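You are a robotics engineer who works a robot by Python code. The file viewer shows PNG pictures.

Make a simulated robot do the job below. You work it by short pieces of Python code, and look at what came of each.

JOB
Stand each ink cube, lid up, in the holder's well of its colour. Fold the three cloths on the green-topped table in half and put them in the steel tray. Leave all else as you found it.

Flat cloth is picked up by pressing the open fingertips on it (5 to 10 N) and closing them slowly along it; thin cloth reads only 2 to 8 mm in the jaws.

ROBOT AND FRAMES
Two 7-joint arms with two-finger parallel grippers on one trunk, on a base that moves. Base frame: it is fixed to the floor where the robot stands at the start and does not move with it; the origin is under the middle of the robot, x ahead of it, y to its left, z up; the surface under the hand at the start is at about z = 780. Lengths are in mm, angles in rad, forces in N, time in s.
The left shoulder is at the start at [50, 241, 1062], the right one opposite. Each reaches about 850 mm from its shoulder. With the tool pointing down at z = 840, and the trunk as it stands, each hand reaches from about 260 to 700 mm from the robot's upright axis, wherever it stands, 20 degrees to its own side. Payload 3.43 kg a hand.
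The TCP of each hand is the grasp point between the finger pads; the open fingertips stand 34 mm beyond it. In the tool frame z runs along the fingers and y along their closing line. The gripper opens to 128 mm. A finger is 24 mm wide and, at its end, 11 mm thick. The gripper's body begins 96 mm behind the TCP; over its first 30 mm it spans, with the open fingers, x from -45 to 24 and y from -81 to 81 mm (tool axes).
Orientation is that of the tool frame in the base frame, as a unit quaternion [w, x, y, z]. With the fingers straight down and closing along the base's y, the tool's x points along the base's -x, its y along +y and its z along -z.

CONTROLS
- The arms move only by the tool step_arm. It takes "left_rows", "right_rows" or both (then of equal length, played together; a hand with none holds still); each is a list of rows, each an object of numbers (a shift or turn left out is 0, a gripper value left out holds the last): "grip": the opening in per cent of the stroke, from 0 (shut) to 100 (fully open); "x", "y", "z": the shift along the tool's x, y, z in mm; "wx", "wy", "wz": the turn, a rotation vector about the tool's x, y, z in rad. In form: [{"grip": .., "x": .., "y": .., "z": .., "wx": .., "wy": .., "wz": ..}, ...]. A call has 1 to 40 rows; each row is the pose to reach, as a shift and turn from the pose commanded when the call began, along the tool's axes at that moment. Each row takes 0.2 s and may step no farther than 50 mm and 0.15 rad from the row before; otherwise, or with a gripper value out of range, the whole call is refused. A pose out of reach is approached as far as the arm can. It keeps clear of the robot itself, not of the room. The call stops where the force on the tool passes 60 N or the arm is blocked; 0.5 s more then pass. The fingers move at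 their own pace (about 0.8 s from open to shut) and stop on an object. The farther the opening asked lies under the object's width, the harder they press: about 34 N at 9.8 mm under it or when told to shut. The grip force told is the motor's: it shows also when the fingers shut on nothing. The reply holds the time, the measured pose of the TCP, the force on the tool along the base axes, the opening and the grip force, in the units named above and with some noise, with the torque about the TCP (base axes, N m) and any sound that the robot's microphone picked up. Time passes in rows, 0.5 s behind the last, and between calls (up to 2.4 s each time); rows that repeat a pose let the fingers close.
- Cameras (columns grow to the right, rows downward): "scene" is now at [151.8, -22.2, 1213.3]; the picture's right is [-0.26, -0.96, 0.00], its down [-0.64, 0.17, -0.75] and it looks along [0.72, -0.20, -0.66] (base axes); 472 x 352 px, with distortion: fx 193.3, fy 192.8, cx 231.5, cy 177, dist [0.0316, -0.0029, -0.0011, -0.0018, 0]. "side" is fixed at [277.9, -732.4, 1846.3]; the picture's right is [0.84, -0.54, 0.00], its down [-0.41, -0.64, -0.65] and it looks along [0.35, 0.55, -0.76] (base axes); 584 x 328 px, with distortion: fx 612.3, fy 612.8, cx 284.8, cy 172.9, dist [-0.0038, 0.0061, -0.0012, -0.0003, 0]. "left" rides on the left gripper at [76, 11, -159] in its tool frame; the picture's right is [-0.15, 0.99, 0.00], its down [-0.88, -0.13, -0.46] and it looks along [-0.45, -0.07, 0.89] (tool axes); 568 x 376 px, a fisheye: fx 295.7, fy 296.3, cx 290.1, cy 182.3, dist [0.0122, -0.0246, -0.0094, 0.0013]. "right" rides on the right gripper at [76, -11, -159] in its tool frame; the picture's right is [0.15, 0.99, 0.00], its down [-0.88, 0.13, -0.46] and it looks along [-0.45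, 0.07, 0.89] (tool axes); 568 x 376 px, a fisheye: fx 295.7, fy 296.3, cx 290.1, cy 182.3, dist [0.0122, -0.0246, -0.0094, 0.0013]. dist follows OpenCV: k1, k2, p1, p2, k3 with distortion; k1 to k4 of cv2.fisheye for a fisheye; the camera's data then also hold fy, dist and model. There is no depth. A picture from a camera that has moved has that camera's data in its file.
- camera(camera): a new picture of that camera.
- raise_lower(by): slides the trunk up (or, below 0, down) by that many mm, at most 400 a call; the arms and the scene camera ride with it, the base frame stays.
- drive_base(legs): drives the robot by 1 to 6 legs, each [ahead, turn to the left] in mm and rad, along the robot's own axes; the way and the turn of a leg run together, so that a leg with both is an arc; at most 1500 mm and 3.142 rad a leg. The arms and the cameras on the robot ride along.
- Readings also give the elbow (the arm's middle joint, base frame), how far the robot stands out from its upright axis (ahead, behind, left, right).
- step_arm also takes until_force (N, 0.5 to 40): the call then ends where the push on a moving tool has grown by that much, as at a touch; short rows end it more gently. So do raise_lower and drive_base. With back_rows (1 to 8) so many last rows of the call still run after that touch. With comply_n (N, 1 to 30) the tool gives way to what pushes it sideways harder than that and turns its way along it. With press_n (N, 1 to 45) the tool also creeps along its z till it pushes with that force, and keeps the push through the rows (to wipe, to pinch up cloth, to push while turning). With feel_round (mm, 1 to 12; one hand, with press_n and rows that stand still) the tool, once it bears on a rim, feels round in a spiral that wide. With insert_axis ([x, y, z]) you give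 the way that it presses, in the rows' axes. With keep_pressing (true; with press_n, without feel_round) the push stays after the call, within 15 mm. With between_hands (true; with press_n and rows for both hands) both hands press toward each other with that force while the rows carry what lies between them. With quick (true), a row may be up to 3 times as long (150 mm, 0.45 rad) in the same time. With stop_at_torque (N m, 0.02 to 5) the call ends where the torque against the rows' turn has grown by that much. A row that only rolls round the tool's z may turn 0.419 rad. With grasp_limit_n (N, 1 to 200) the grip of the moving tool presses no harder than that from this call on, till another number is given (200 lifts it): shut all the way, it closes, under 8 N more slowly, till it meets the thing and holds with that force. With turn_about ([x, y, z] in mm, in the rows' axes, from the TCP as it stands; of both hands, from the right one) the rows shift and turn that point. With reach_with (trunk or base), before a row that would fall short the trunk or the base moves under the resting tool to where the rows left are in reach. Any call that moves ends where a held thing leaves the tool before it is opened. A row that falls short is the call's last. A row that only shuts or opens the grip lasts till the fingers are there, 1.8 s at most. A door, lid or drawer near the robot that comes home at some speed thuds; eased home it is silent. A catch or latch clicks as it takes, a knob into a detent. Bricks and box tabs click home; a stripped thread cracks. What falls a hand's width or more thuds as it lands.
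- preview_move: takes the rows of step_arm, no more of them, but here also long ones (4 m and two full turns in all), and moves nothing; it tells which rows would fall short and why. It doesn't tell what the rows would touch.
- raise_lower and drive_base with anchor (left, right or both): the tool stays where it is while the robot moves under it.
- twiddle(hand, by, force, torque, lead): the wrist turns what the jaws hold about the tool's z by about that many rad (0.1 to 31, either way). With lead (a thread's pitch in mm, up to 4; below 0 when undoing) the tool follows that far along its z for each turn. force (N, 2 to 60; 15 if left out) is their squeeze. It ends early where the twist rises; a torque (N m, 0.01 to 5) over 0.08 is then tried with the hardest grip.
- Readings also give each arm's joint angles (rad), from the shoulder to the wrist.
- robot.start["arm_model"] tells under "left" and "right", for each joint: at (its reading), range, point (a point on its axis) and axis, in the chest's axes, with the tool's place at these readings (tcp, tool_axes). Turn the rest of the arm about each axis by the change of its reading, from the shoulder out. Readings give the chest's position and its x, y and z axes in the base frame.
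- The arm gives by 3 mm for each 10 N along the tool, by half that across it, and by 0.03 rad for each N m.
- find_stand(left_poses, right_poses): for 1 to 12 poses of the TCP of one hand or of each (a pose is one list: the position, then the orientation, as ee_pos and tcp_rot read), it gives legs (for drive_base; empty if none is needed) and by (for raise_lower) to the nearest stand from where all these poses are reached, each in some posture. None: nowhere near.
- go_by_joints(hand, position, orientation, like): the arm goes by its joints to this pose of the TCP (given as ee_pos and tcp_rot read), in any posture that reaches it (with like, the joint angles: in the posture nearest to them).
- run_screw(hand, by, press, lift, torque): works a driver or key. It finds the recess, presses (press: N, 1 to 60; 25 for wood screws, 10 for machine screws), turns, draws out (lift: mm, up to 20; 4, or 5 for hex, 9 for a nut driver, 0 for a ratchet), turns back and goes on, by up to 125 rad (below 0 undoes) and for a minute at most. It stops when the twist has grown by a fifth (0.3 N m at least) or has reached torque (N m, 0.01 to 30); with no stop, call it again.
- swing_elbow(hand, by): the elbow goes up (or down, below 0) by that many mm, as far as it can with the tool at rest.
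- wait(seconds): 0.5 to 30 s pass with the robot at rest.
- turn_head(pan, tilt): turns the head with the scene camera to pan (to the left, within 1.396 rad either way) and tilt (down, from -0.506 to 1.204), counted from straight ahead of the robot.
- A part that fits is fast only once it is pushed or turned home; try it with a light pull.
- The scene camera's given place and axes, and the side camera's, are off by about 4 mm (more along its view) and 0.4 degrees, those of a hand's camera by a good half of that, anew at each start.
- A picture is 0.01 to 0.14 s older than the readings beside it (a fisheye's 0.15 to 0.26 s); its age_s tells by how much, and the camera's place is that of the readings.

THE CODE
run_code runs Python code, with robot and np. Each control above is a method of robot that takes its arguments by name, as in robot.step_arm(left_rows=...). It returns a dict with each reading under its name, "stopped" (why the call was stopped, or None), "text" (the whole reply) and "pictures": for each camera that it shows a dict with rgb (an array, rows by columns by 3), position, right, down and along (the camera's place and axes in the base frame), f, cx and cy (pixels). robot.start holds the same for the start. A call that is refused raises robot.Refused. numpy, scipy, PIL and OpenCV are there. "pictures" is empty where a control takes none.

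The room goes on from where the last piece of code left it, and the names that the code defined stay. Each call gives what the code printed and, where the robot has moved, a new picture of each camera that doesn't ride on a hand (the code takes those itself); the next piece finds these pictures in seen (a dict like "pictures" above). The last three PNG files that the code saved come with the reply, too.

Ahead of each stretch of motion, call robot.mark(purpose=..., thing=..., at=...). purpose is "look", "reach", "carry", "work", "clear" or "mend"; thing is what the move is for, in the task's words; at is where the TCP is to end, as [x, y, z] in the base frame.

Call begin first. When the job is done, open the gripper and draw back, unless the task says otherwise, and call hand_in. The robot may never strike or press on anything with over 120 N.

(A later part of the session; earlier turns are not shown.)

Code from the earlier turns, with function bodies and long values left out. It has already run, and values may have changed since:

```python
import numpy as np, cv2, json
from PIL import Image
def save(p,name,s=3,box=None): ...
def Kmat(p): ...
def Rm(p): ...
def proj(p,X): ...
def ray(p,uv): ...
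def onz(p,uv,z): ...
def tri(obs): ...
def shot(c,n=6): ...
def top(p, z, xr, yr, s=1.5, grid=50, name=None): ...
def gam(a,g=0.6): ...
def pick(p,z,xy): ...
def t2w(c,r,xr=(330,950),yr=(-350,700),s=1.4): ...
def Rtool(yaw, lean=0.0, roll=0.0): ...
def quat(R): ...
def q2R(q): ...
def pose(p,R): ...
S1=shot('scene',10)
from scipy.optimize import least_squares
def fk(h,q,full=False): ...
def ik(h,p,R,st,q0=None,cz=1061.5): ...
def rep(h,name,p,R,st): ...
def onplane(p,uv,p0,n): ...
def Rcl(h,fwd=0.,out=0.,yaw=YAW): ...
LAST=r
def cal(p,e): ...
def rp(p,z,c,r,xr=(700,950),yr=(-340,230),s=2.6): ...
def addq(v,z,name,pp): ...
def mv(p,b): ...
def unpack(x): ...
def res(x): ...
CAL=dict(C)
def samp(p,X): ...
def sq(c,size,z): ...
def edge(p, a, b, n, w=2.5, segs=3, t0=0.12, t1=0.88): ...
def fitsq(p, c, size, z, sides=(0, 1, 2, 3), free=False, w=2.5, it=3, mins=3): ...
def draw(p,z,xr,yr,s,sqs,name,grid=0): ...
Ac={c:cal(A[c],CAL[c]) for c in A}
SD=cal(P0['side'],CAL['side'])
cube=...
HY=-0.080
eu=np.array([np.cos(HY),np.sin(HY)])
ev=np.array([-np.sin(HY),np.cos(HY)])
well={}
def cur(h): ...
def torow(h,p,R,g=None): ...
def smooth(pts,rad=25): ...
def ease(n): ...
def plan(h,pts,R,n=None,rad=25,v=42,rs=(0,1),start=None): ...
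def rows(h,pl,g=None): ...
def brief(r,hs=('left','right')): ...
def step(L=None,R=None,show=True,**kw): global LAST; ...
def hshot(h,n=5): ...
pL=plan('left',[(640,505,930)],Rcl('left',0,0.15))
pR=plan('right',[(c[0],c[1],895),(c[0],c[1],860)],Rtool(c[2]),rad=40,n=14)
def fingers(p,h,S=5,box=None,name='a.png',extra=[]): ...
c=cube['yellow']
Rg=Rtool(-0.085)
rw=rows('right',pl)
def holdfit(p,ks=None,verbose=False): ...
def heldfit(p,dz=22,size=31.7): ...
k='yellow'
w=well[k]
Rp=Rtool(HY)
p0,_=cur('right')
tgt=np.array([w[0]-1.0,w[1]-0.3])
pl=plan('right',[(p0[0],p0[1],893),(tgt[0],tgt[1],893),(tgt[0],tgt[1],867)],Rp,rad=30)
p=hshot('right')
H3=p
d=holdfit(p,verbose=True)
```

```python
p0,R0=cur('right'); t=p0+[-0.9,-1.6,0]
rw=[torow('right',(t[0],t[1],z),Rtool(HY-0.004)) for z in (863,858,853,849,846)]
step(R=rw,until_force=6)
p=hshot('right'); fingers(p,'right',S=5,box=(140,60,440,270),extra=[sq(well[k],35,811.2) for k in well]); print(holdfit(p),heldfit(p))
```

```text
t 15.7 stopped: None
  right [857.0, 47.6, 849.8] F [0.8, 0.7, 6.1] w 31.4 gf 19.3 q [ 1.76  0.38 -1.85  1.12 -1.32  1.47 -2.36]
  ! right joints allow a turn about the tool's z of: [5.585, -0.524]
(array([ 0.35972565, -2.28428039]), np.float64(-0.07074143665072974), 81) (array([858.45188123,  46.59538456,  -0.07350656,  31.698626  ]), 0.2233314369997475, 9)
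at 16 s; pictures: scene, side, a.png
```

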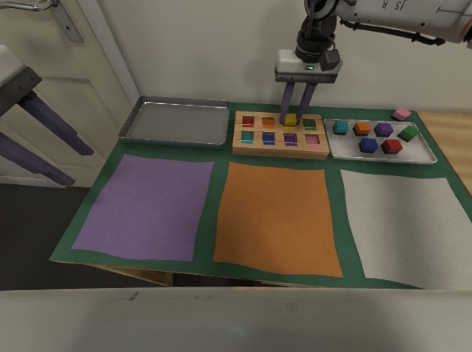

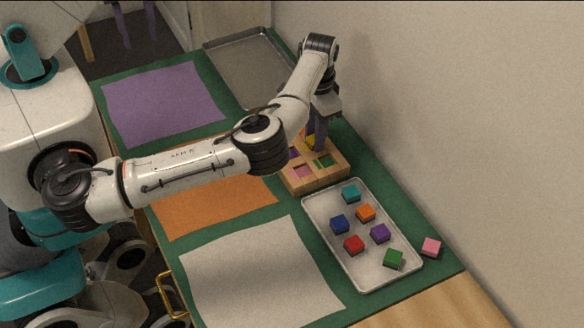

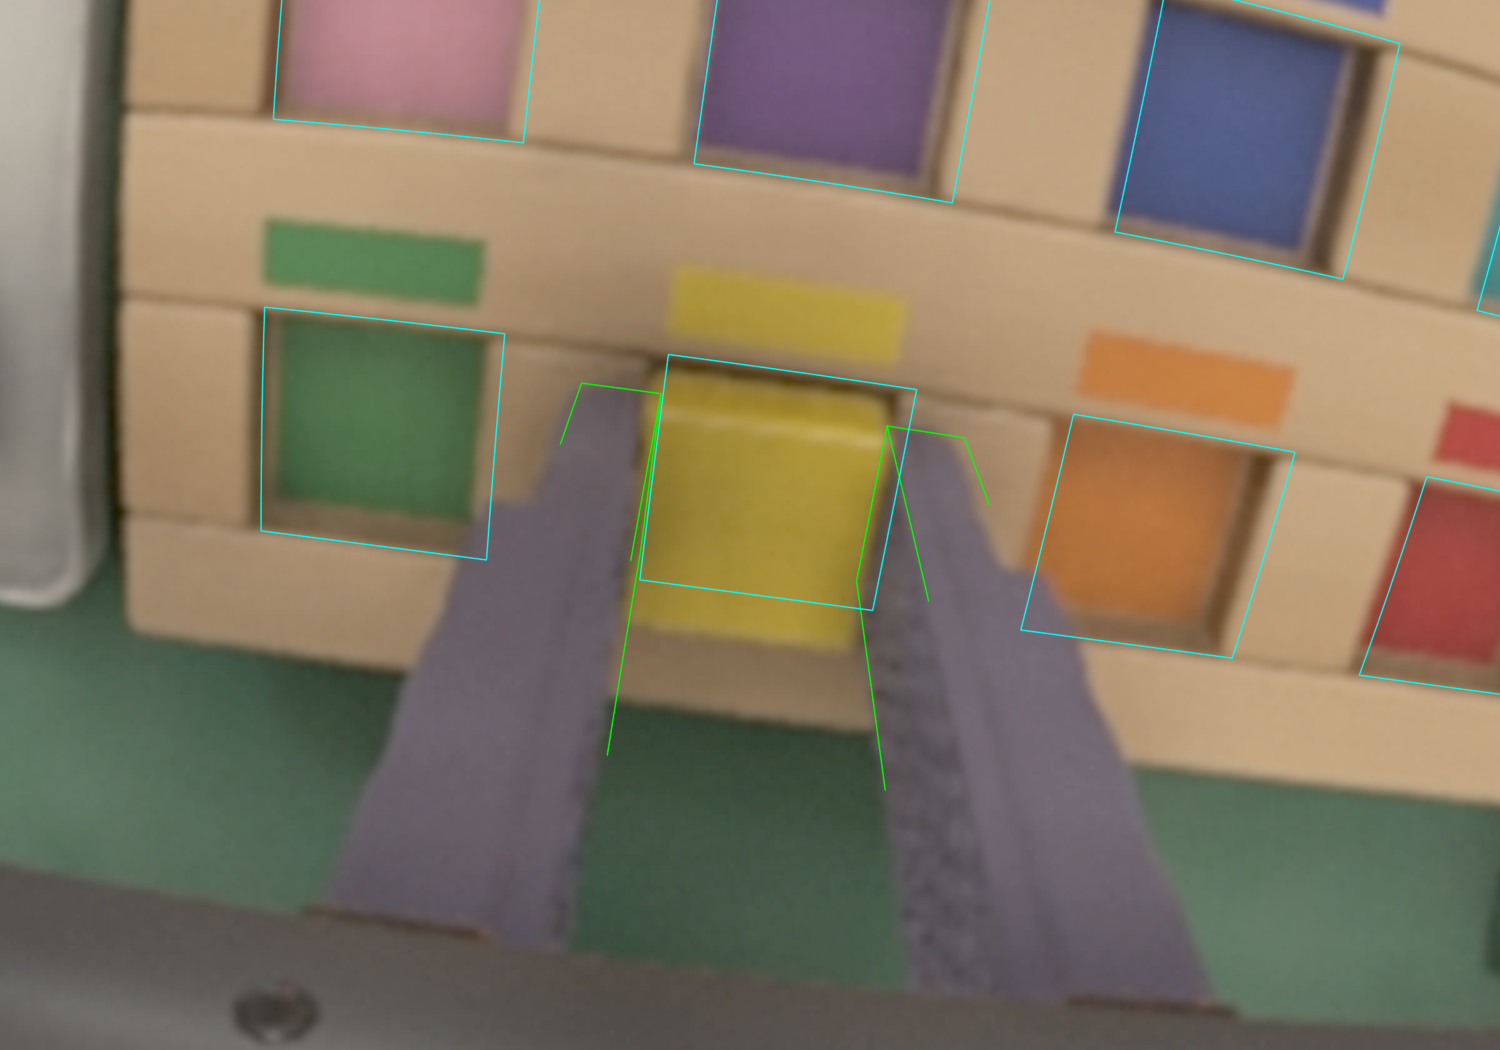

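```python
OFF={'left':np.zeros(3),'right':np.zeros(3)}   # commanded minus measured, after a touch
def cur(h): return np.array(LAST[h+'_ee_pos'],float)+OFF[h],q2R(LAST[h+'_tcp_rot'])
_step=step
def step(L=None,R=None,show=True,**kw):
    global LAST
    a={}
    if L: a['left_rows']=L
    if R: a['right_rows']=R
    r=robot.step_arm(**a,**kw); LAST=r
    for h,x in (('left',L),('right',R)):
        if x: OFF[h]=np.zeros(3)
    if show: brief(r,[h for h,x in (('left',L),('right',R)) if x])
    return r
def brief(r,hs=('left','right')):
    print('t',r['time'],'stopped:',r['stopped'])
    for h in hs: print(' ',h,r[h+'_ee_pos'],'F',r[h+'_ft_force'],'w',r[h+'_gripper_width'],'gf',r[h+'_gripper_force'],'q',np.round(r[h+'_joint angles'],2))
    known=('time','left_','right_','trunk travel','robot x','stands out','chest ','head pan','left joints allow','right joints allow')
    for l in r['text'].split('\n'):
        if not l.startswith(known): print('  !',l)
G={'teal':(850.8,-105.9,-0.175),'blue':(781.4,-158.5,-0.165),'red':(776.0,-217.6,-0.025),'orange':(845.5,-164.4,-0.03),'purple':(840.3,-222.8,-0.095)}
def release(k,up=28):
    p0,R0=cur('right'); pm=np.array(LAST['right_ee_pos'])
    robot.mark(purpose='clear',thing=k+' ink cube',at=[pm[0],pm[1],pm[2]+up])
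    rw=[torow('right',p0,R0,36)]+[torow('right',pm+[0,0,d],R0,36) for d in (up*.3,up*.75,up)]
    return step(R=rw)
def fetch(k):
    g=G[k]; p0,_=cur('right')
    robot.mark(purpose='reach',thing=k+' ink cube',at=[g[0],g[1],826])
    pl=plan('right',[(g[0],g[1],880),(g[0],g[1],826)],Rtool(g[2]),rad=25,rs=(0,.8))
    pl=pl[:-2]+[pl[-2],pl[-1]]
    rw=rows('right',pl,36); rw.append(dict(rw[-1],grip=20))
    r=step(R=rw); assert r['stopped'] is None and 29.5<r['right_gripper_width']<33, 'grasp'
def carry(k):
    w=well[k]; p0,_=cur('right'); tgt=w[:2]+[-1.2,-2.0]
    robot.mark(purpose='carry',thing=k+' ink cube',at=[tgt[0],tgt[1],850])
    pl=plan('right',[(p0[0],p0[1],895),(tgt[0],tgt[1],895),(tgt[0],tgt[1],867)],Rtool(HY-0.004),rad=28,rs=(.15,.85))
    r=step(R=rows('right',pl)); assert r['stopped'] is None
def align(k,name='a.png'):
    p=hshot('right'); d,_,n=holdfit(p,[j for j in well if j not in done]); c,e,m=heldfit(p)
    corr=well[k][:2]+d-c[:2]; print('holder',d.round(2),n,'held',c.round(3),round(e,2),m,'corr',corr.round(2))
    fingers(p,'right',S=4,box=(140,60,440,270),name=name,extra=[sq(np.r_[well[j][:2]+d,HY],35,811.2) for j in well]+[sq(c,31.7,cur('right')[0][2]-22)])
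    return corr
def insert(k,corr,zend=848.3):
    p0,R0=cur('right'); t=p0[:2]+corr
    rw=[torow('right',(t[0],t[1],z),R0) for z in np.linspace(p0[2],zend,5)[1:]]
    r=step(R=rw,until_force=6); assert r['right_ee_pos'][2]<zend+3.5,'not seated'
    if r['stopped'] is None: OFF['right']=np.array([0,0,zend-r['right_ee_pos'][2]])
    done.append(k)
done=['yellow']
OFF['right']=np.array([0,0,-3.6])
release('yellow'); fetch('teal')
Hte=hshot('right')
carry('teal'); corr=align('teal')
```

```text
t 17.7 stopped: None
  right [856.6, 47.5, 878.1] F [-0.2, 0.9, -1.1] w 46.6 gf 0.2 q [ 1.8   0.38 -1.82  1.12 -1.3   1.52 -2.36]
t 20.4 stopped: None
  right [851.0, -105.6, 825.3] F [0.5, 0.2, 0.6] w 31.4 gf 20.0 q [ 1.74  0.7  -1.89  1.18 -1.37  1.43 -2.52]
t 23.0 stopped: None
  right [805.2, 168.4, 866.5] F [0.9, 0.9, -0.2] w 31.4 gf 19.9 q [ 1.81  0.19 -1.82  1.24 -1.28  1.46 -2.05]
holder [-0.41 -1.02] 67 held [806.601 166.758  -0.077  31.701] 0.19 9 corr [-1.23  2.38]
at 23 s; pictures: scene, side, a.png
```

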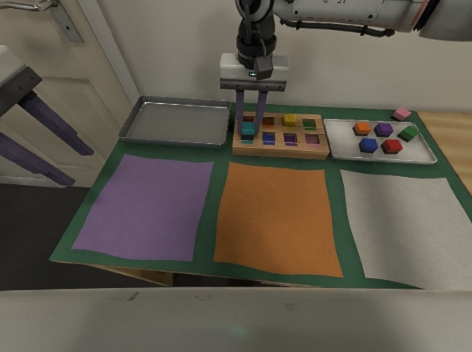

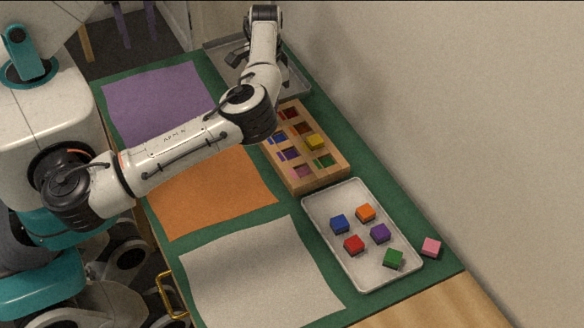

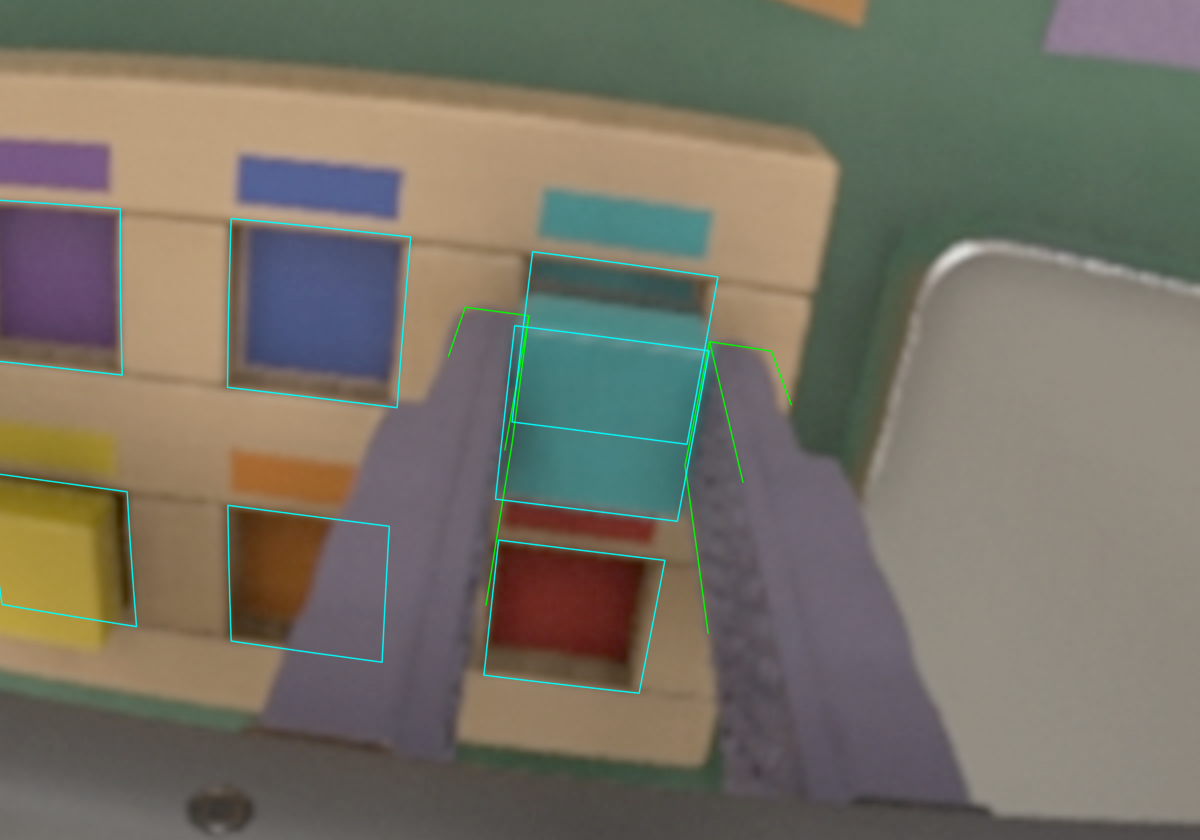

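```python
def holdfit2(p,k0,ks):
    v=np.zeros(5); v[:2]=(0,-2.3); o=well[k0][:2]
    def tr(X,v): d=X-o; return o+v[:2]+d*(1+v[2]/100)+v[3]/100*np.array([-d[1],d[0]])
    for w_ in (2.6,1.6,1.3):
        E=[]
        for k in ks:
            c=np.r_[tr(well[k][:2],v),HY+v[3]/100]; Q=sq(c,35*(1+v[2]/100),811.2)
            for s_ in range(4):
                if k==k0 and s_!=2: continue
                a,b=Q[s_],Q[(s_+1)%4]; n=(a+b)/2-[c[0],c[1],811.2]; n/=np.linalg.norm(n)
                for X,g,ok in edge(p,a,b,n,w_):
                    if not ok or g<6: continue
                    col=samp(p,np.array([X+n*1.6]))[0]
                    if not(col[0]>70 and 1.15<col[0]/col[1]<1.6 and 1.2<col[1]/col[2]<1.9): continue
                    E.append((n[:2],X[:2],k))
        f=lambda u:np.r_[[(X-tr(well[k][:2],u))@n-17.5*(1+u[2]/100)-u[4] for n,X,k in E],(u[2]+1)*.5,u[3]*.5,u[4]*2]
        s=least_squares(f,v,loss='cauchy',f_scale=.3); v=s.x
    return v,len(E),float(np.median(abs(s.fun))),tr
def align(k,name='a.png',ks=None):
    p=hshot('right'); v,n,e0,tr=holdfit2(p,k,ks or [j for j in well if j not in done]); c,e,m=heldfit(p)
    p0,R0=cur('right'); cc=p0[:2]+eu*((c[:2]-p0[:2])@eu)-0.95*ev
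    corr=well[k][:2]+v[:2]-cc; print('holder',v.round(2),n,round(e0,2),'held-tcp',(c[:2]-p0[:2]).round(2),c[2].round(3),round(e,2),m,'corr',corr.round(2))
    fingers(p,'right',S=4,box=(140,60,440,270),name=name,extra=[sq(np.r_[tr(well[j][:2],v),HY+v[3]/100],35*(1+v[2]/100),811.2) for j in well]+[sq(np.r_[cc,c[2]],31.7,p0[2]-22)])
    return corr
print(holdfit2(H3,'yellow',list(well))[:3])
corr=align('teal')
```

```text
(array([-0.35148209, -2.9278237 , -0.93629048, -0.35265802,  0.01162182]), 85, 0.11317611388721338)
holder [-0.18 -2.43 -1.08 -0.2  -0.13] 67 0.09 held-tcp [ 1.4  -1.59] -0.074 0.19 9 corr [-1.04  0.4 ]
at 23 s; pictures: a.png
```

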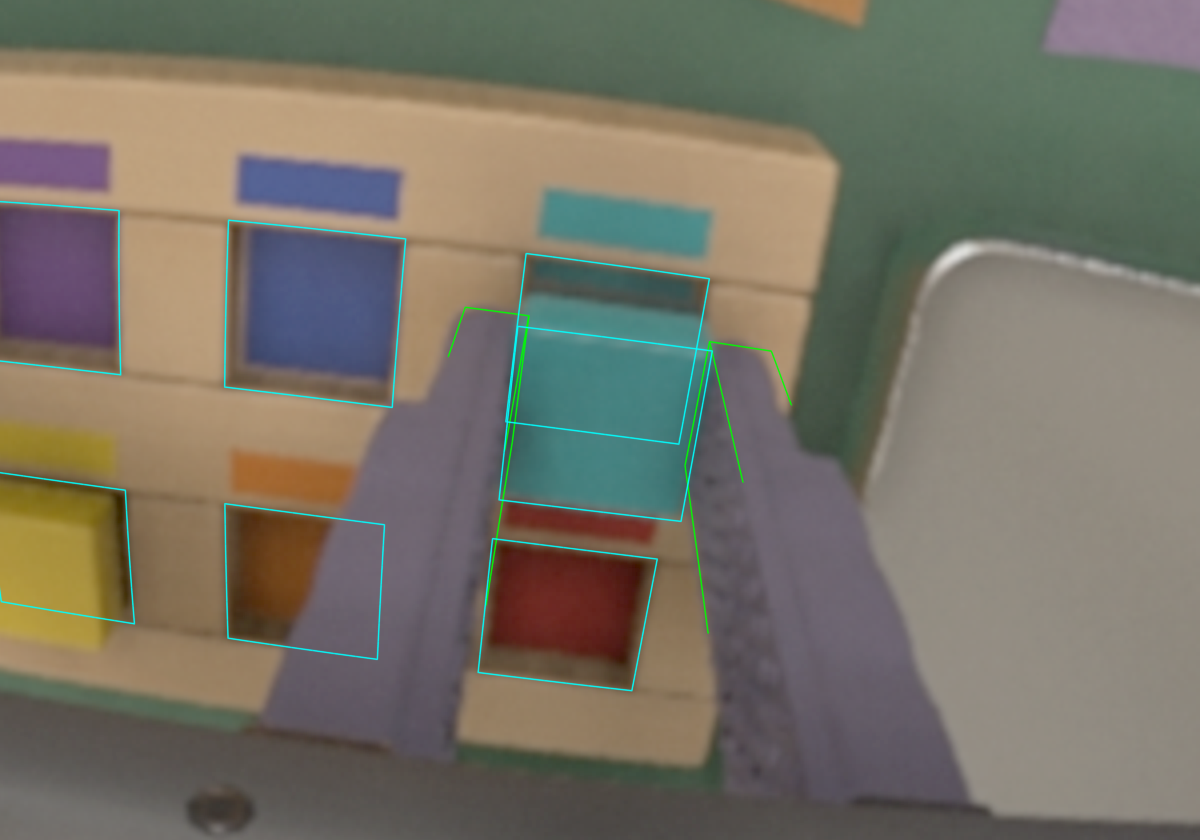

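```python
insert('teal',corr,847.8); release('teal')
def labelpos(p,k,d0):
    c=well[k][:2]+d0-25.8*eu
    for it in range(2):
        Q=[np.r_[c+a*4.5*eu+b*15.7*ev,811.2] for a,b in((1,1),(1,-1),(-1,-1),(-1,1))]; ns=[eu,-ev,-eu,ev]; o=[]
        for s_ in range(4):
            e=edge(p,Q[s_],Q[(s_+1)%4],np.r_[ns[s_],0],2.0,segs=1,t0=.25,t1=.75)[0]; o.append((e[0][:2]-c)@ns[s_])
        c=c+eu*(o[0]-o[2])/2+ev*(o[3]-o[1])/2
    return c+25.8*eu-well[k][:2],(round(o[0]+o[2],1),round(o[1]+o[3],1))
print('label check',labelpos(H3,'yellow',np.array([-.3,-2.6])))
_al=align
def align(k,name='a.png',ks=None):
    p=hshot('right'); c,e,m=heldfit(p); p0,R0=cur('right'); cc=p0[:2]+eu*((c[:2]-p0[:2])@eu)-0.95*ev
    lab,sz=labelpos(p,k,np.array([-.3,-2.6])); print('label',lab.round(2),sz)
    v,n,e0,tr=holdfit2(p,k,ks or [j for j in well if j not in done])
    corr=well[k][:2]+v[:2]-cc; print('holder',v.round(2),n,round(e0,2),'held-tcp',(c[:2]-p0[:2]).round(2),c[2].round(3),round(e,2),m,'corr',corr.round(2),'by label',(well[k][:2]+lab-cc).round(2))
    fingers(p,'right',S=4,box=(140,60,440,270),name=name,extra=[sq(np.r_[tr(well[j][:2],v),HY+v[3]/100],35*(1+v[2]/100),811.2) for j in well]+[sq(np.r_[cc,c[2]],31.7,p0[2]-22)])
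    return corr,well[k][:2]+lab-cc
def carry(k):
    global ZG
    w=well[k]; p0,_=cur('right'); tgt=w[:2]+[-2.0,-2.0]; ZG=p0[2]
    robot.mark(purpose='carry',thing=k+' ink cube',at=[tgt[0],tgt[1],850])
    pl=plan('right',[(p0[0],p0[1],895),(tgt[0],tgt[1],895),(tgt[0],tgt[1],867)],Rtool(HY-0.004),rad=28,rs=(.15,.85))
    r=step(R=rows('right',pl)); assert r['stopped'] is None
fetch('red'); Hred=hshot('right'); carry('red'); corr,cl=align('red')
```

```text
t 24.1 stopped: None
  right [804.9, 168.5, 849.9] F [3.0, 0.7, 1.9] w 31.4 gf 19.8 q [ 1.78  0.19 -1.83  1.25 -1.31  1.43 -2.04]
t 25.5 stopped: None
  right [804.4, 168.5, 879.0] F [2.0, 0.5, 0.0] w 46.3 gf 0.1 q [ 1.82  0.19 -1.8   1.23 -1.27  1.49 -2.06]
label check (array([-0.01694243, -2.82333475]), (np.float64(9.7), np.float64(31.9)))
t 29.4 stopped: None
  right [777.3, -218.2, 825.6] F [1.2, 1.3, 0.8] w 31.4 gf 21.2 q [ 1.79  1.08 -1.89  1.43 -1.45  1.46 -2.79]
t 32.6 stopped: None
  right [865.6, 163.6, 866.0] F [0.5, 1.8, 0.8] w 31.4 gf 20.5 q [ 1.75  0.04 -1.81  0.82 -1.28  1.52 -2.31]
label [ 0.04 -2.13] (np.float64(9.7), np.float64(31.5))
holder [-0.32 -2.1  -0.8   0.04 -0.07] 63 0.11 held-tcp [-0.77 -0.76] -0.087 0.29 9 corr [2.45 0.4 ] by label [2.81 0.37]
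at 33 s; pictures: scene, side, a.png
```

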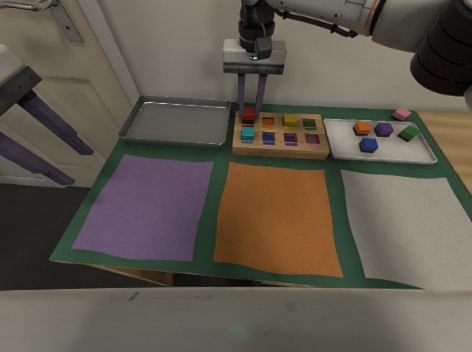

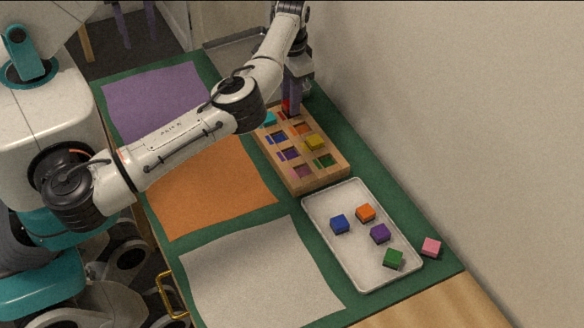

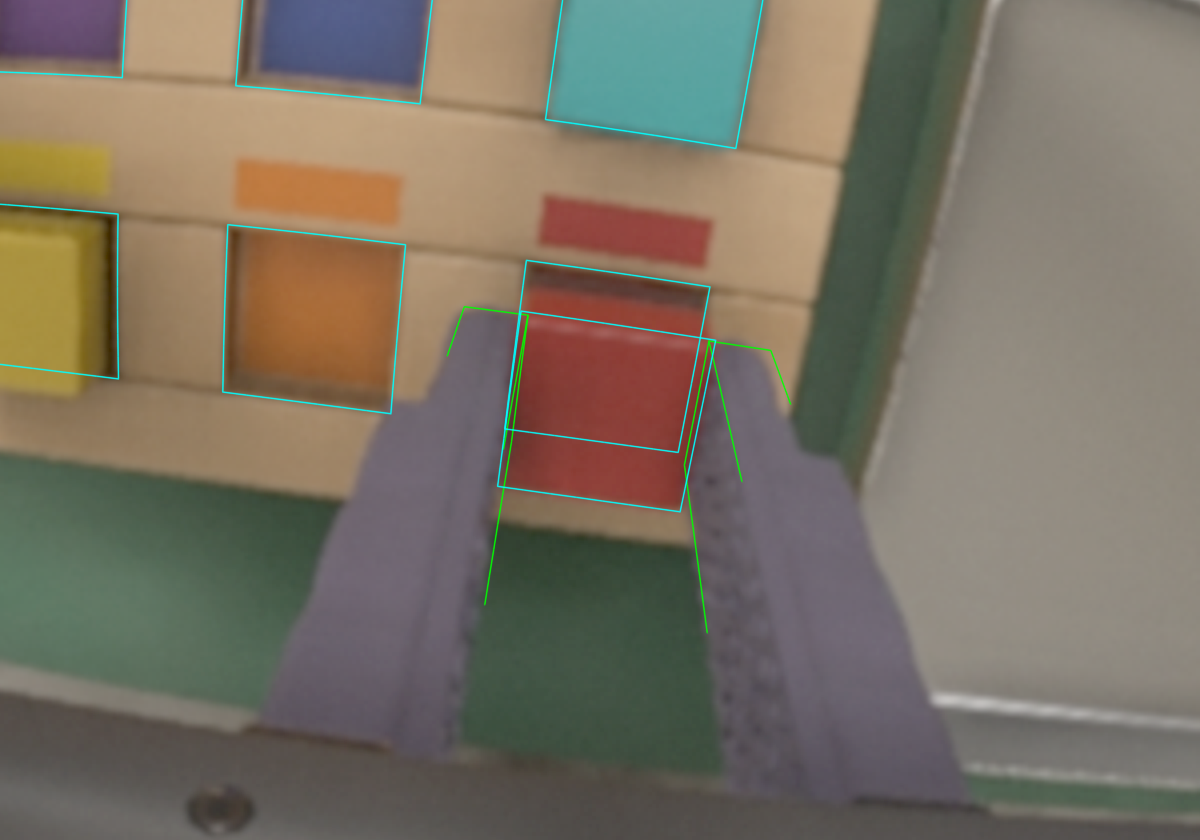

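```python
insert('red',(corr+cl)/2,ZG+22.6); release('red')
HG={}
def carry(k):
    global ZG
    p=hshot('right'); HG[k]=p; c,e,m=heldfit(p); p0,R0=cur('right'); du=float(-(c[:2]-p0[:2])@R0[:2,0]); print('in hand du',round(du,2),round(e,2),m)
    w=well[k]; tgt=w[:2]+[-.3,-2.5]-du*eu+.95*ev; ZG=p0[2]
    robot.mark(purpose='carry',thing=k+' ink cube',at=[tgt[0],tgt[1],850])
    pl=plan('right',[(p0[0],p0[1],895),(tgt[0],tgt[1],895),(tgt[0],tgt[1],867)],Rtool(HY-0.004),rad=28,rs=(.15,.85))
    r=step(R=rows('right',pl)); assert r['stopped'] is None
for k in ['orange','blue','purple','green']: print(k,cube[k].round(2),fitsq(Hred,cube[k]+[0,-1.3,0],32,804,free=True))
fetch('orange'); carry('orange'); corr,cl=align('orange')
```

```text
t 33.7 stopped: None
  right [868.2, 164.1, 849.9] F [1.6, 2.5, 1.9] w 31.4 gf 20.6 q [ 1.72  0.04 -1.82  0.81 -1.3   1.5  -2.32]
t 35.4 stopped: None
  right [868.3, 163.9, 878.3] F [0.2, 0.3, -0.9] w 46.3 gf 0.0 q [ 1.76  0.03 -1.8   0.79 -1.28  1.55 -2.33]
orange [ 846.05 -163.95   -0.03] (array([ 846.07260275, -164.42531949,   -0.07014861,   32.01106847]), 0.00018904435729209202, 2)
blue [ 781.99 -158.03   -0.17] (array([ 781.96403836, -158.75121061,   -0.15252079,   31.38761724]), 0.597372627090745, 12)
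purple [ 840.82 -222.33   -0.1 ] (array([ 840.35994862, -223.6724232 ,   -0.07979483,   30.33418683]), 0.2673392780299513, 12)
green [ 824.  -283.6    0.6] (array([ 823.49516975, -285.95519541,    0.60835637,   31.24913257]), 0.2844672226614603, 11)
t 38.9 stopped: None
  right [846.2, -164.5, 826.1] F [0.3, 1.4, 0.7] w 31.4 gf 20.5 q [ 1.74  0.78 -1.89  1.14 -1.38  1.45 -2.8 ]
in hand du 0.34 0.49 9
t 41.5 stopped: None
  right [862.1, 106.4, 867.5] F [0.1, 0.3, -0.2] w 31.4 gf 20.1 q [ 1.76  0.22 -1.8   1.   -1.31  1.52 -2.31]
label [-0.15 -1.41] (np.float64(9.9), np.float64(31.6))
holder [-0.51 -1.54 -1.09 -0.05  0.05] 51 0.09 held-tcp [-0.46 -0.94] -0.085 0.27 9 corr [0.8  0.37] by label [1.16 0.5 ]
at 42 s; pictures: scene, side, a.png
```

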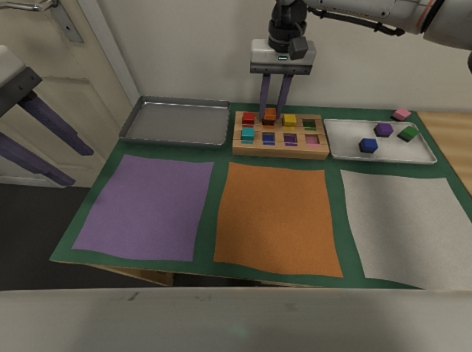

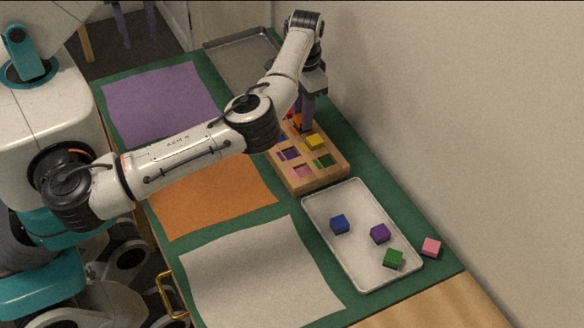

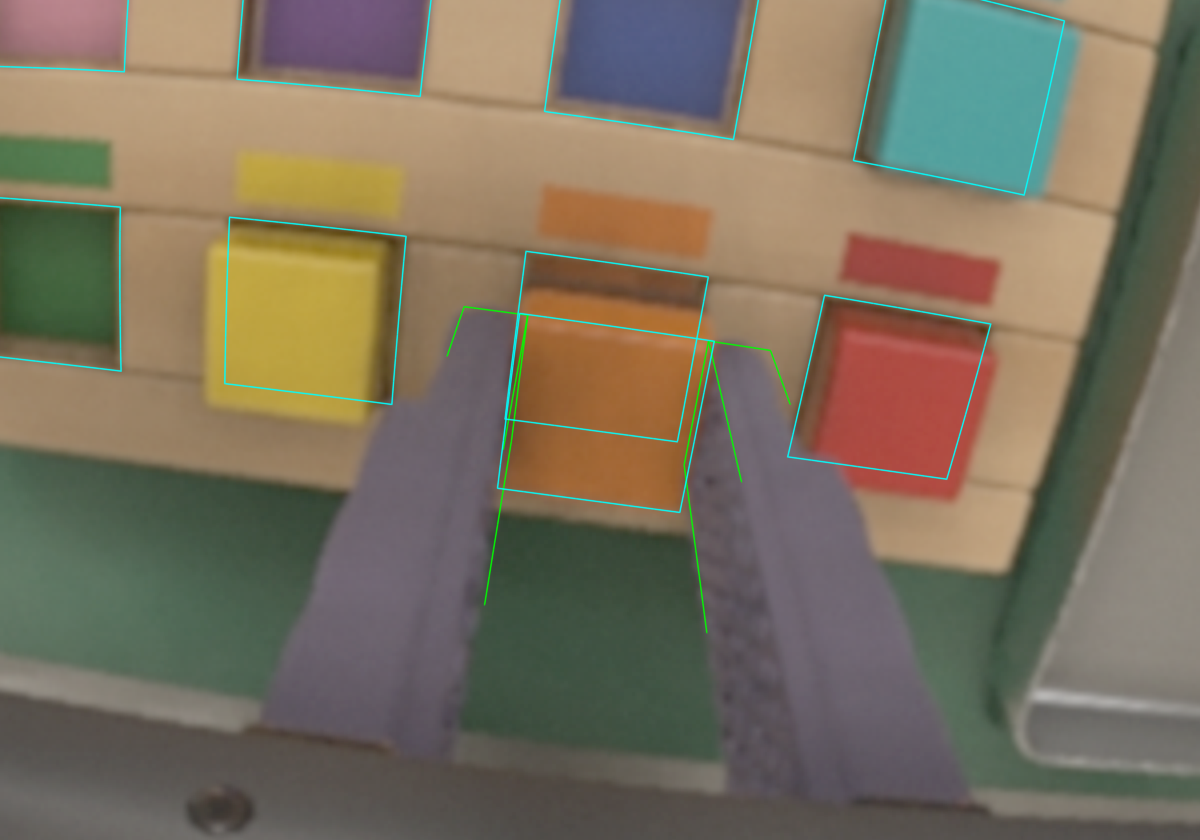

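```python
insert('orange',(corr+cl)/2,ZG+22.4); release('orange')
fetch('blue'); carry('blue'); corr,cl=align('blue','b.png')
assert np.linalg.norm(corr-cl)<1.0 and np.linalg.norm(corr)<3
insert('blue',(corr+cl)/2,ZG+22.4); release('blue')
fetch('purple'); carry('purple'); corr,cl=align('purple')
p=HG['purple']
print(fitsq(p,[823.5,-285.5,.6],32,804,free=True)); print(fitsq(p,[905,-303,.6],32,803,free=True))
draw(p,803,(780,980),(-370,-180),5,[([823.5,-285.5,.6],32),([905,-303,.6],32)],'c.png',grid=20);
```

```text
t 42.6 stopped: None
  right [863.4, 106.9, 849.9] F [1.3, 0.9, 2.7] w 31.4 gf 20.5 q [ 1.74  0.22 -1.84  1.   -1.3   1.47 -2.32]
t 44.2 stopped: None
  right [863.0, 106.2, 878.3] F [0.3, 0.4, -0.2] w 46.3 gf 0.0 q [ 1.79  0.22 -1.82  0.99 -1.29  1.52 -2.33]
t 47.2 stopped: None
  right [781.1, -158.2, 826.1] F [1.2, 1.2, 0.3] w 31.4 gf 20.4 q [ 1.83  0.98 -1.94  1.51 -1.42  1.43 -2.49]
in hand du 0.69 0.24 9
t 49.9 stopped: None
  right [799.9, 110.8, 868.1] F [0.4, 1.7, 0.1] w 31.4 gf 20.6 q [ 1.83  0.36 -1.82  1.38 -1.3   1.46 -2.09]
label [ 0.35 -2.05] (np.float64(9.7), np.float64(31.8))
holder [ 0.33 -2.03  0.25 -0.22 -0.06] 39 0.12 held-tcp [ 1.46 -0.88] -0.095 0.4 9 corr [0.13 0.58] by label [0.15 0.56]
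t 51.1 stopped: None
  right [800.2, 111.6, 849.9] F [-0.3, 2.0, 4.6] w 31.4 gf 20.5 q [ 1.8   0.36 -1.84  1.38 -1.32  1.43 -2.08]
t 53.1 stopped: None
  right [799.8, 111.4, 877.9] F [0.5, 0.8, -0.1] w 46.3 gf 0.0 q [ 1.84  0.36 -1.81  1.37 -1.3   1.48 -2.09]
t 56.6 stopped: None
  right [841.6, -223.2, 826.6] F [0.9, 1.1, -1.0] w 31.4 gf 20.2 q [ 1.73  0.85 -1.87  1.04 -1.39  1.46 -2.88]
in hand du -1.4 0.54 9
t 59.3 stopped: None
  right [797.2, 53.1, 866.5] F [-0.1, 1.4, -0.5] w 31.4 gf 20.9 q [ 1.84  0.52 -1.84  1.47 -1.33  1.46 -2.15]
label [ 0.   -2.57] (np.float64(9.8), np.float64(31.7))
holder [-0.11 -2.16  0.42 -0.5   0.02] 22 0.1 held-tcp [-0.82 -1.42] -0.08 0.31 9 corr [-0.02  0.16] by label [ 0.09 -0.26]
(array([ 823.60667939, -284.84281011,    0.59784386,   32.01299678]), 0.1353546192172379, 12)
(array([ 905.18413809, -305.00801643,    0.60531433,   31.45668495]), 0.21594655598309165, 7)
at 59 s; pictures: scene, side, b.png, a.png, c.png
```

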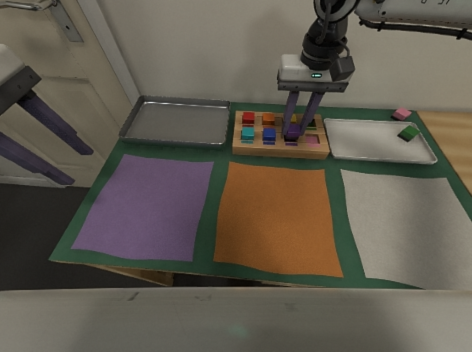

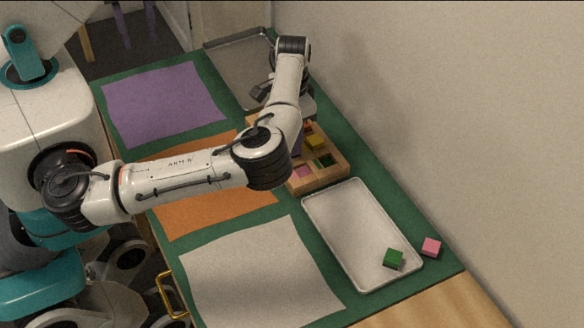

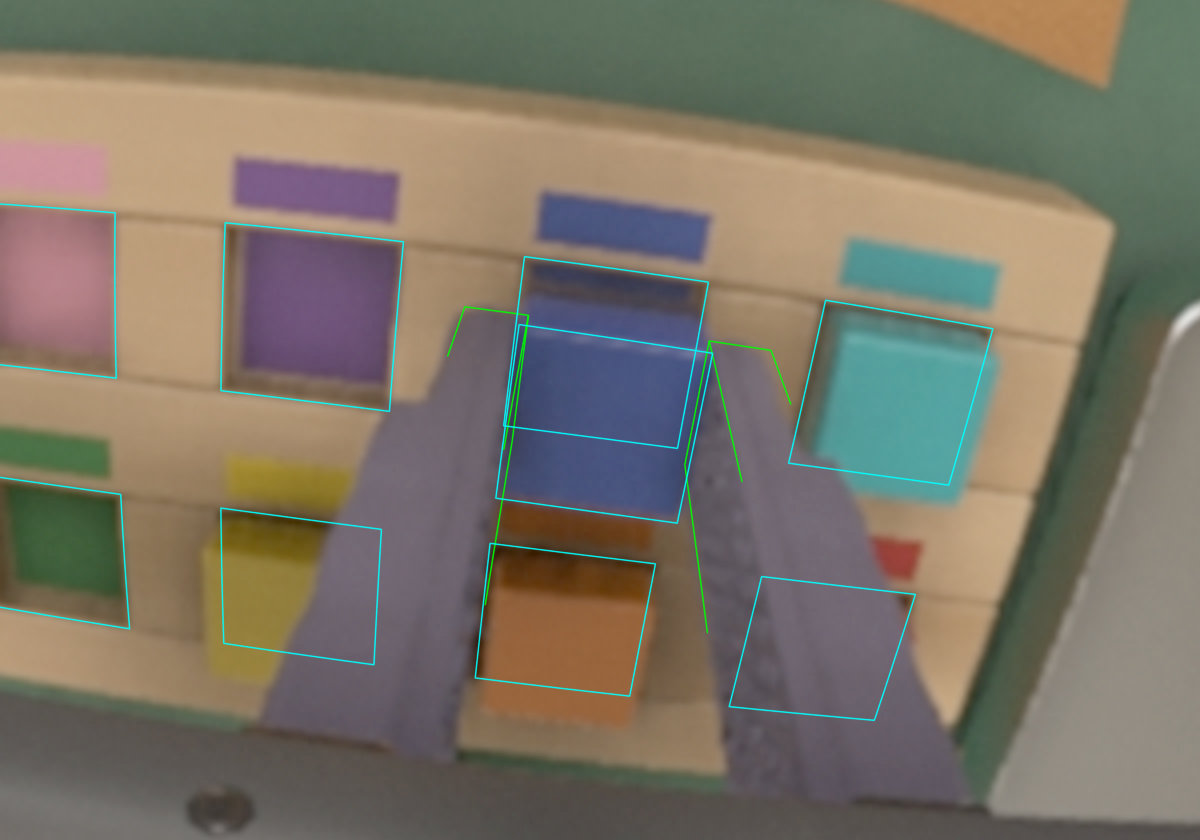

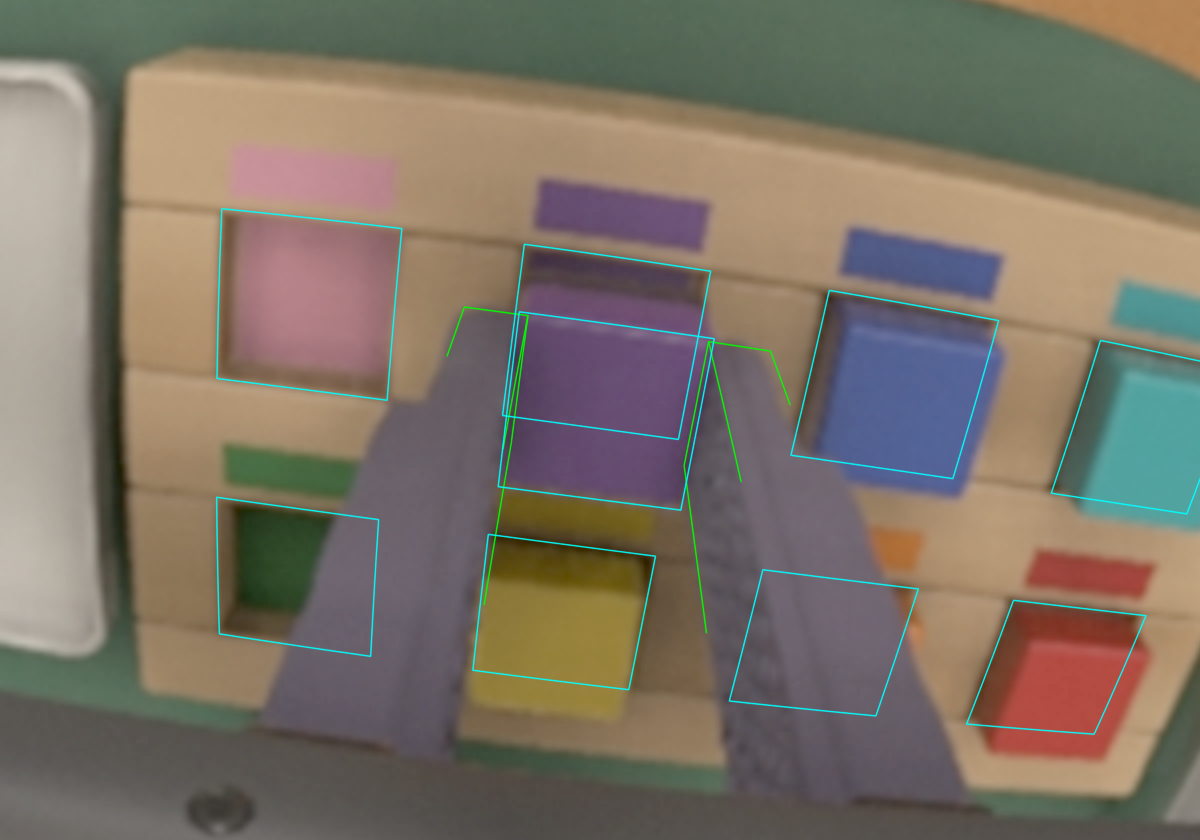

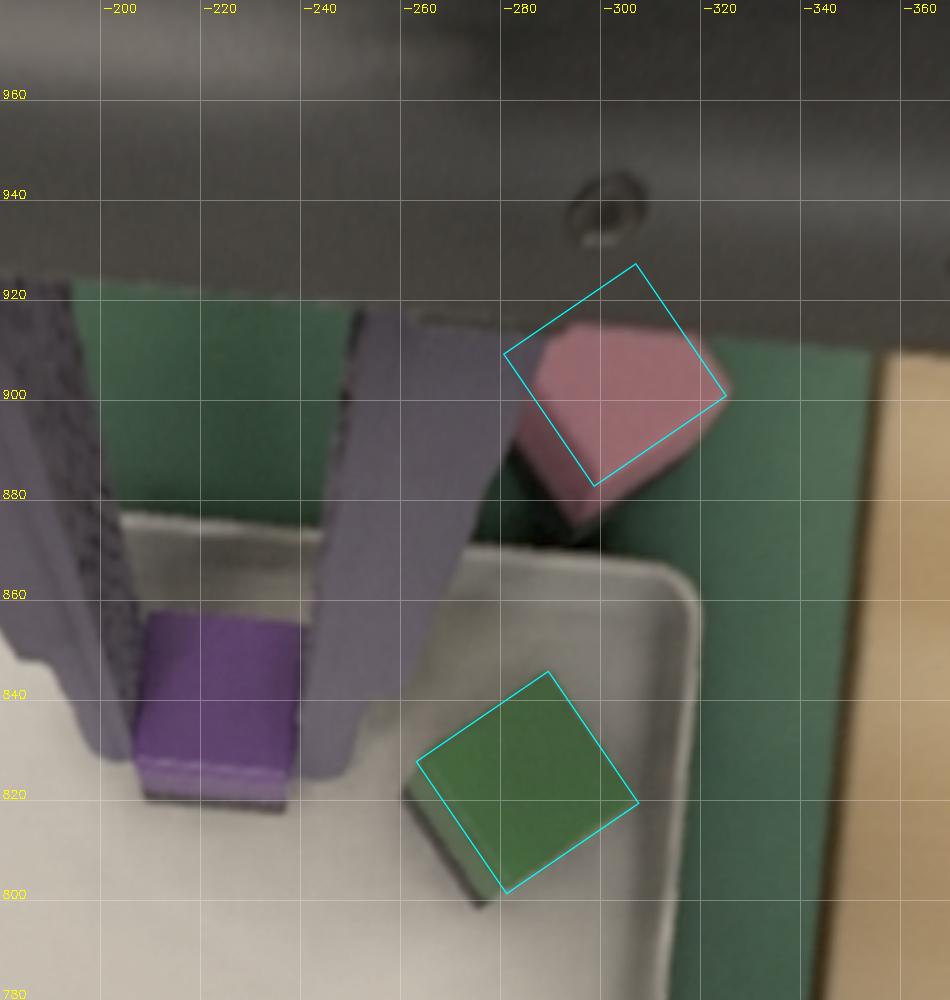

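```python
insert('purple',(corr+cl)/2,ZG+22.2); release('purple')
G['green']=(823.0,-283.9,0.6-np.pi/2)
fetch('green'); carry('green'); corr,cl=align('green')
print('floor line',onz(Ac['scene'],np.array([[2,553],[100,559],[195,563],[205,558],[272,563]])/3-.5,0).round())
S1c=cal(S1,CAL['scene']); print(onz(S1c,np.array([[2,487],[80,492]])/3.2-.5,0).round())
print(onz(Ac['left'],np.array([[1095,306],[1265,308],[1410,312]])/2.5-.5,0).round())
ims=[draw(q,790,(830,980),(-370,-230),3.5,[],None,grid=20) for q in (HG['purple'],HG['green'],Hred,Ac['left'],SD,Ac['scene'])]
Image.fromarray(np.vstack([np.hstack(ims[:3]),np.hstack(ims[3:])])).save('b.png')
```

```text
t 60.4 stopped: None
  right [797.5, 53.0, 849.9] F [1.5, 1.0, 2.5] w 31.4 gf 20.3 q [ 1.81  0.52 -1.85  1.48 -1.35  1.44 -2.15]
t 62.1 stopped: None
  right [797.2, 53.3, 878.6] F [0.3, 1.2, 0.1] w 46.3 gf 0.0 q [ 1.85  0.52 -1.82  1.46 -1.32  1.5  -2.16]
t 65.6 stopped: None
  right [824.9, -284.2, 825.5] F [0.6, 1.2, 0.6] w 31.4 gf 20.3 q [ 1.75  0.92 -1.93  0.97 -1.36  1.46 -2.17]
in hand du 0.19 0.48 9
t 68.4 stopped: None
  right [852.7, -9.2, 866.8] F [-0.2, 1.4, 0.1] w 31.4 gf 20.2 q [ 1.81  0.52 -1.85  1.2  -1.32  1.49 -2.42]
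label [ 0.13 -2.23] (np.float64(9.7), np.float64(31.7))
holder [-0.1  -2.26 -0.61 -0.    0.17] 15 0.09 held-tcp [ 0.09 -0.49] -0.097 0.52 9 corr [ 0.82 -0.34] by label [ 1.06 -0.32]
floor line [[1145. 1819.    0.]
 [1128. 1595.    0.]
 [1116. 1378.    0.]
 [1130. 1362.    0.]
 [1115. 1205.    0.]]
[[1151. 1796.    0.]
 [1138. 1609.    0.]]
[[1083.  946.    0.]
 [1117. 1363.    0.]
 [1150. 1907.    0.]]
at 68 s; pictures: scene, side, a.png, b.png
```

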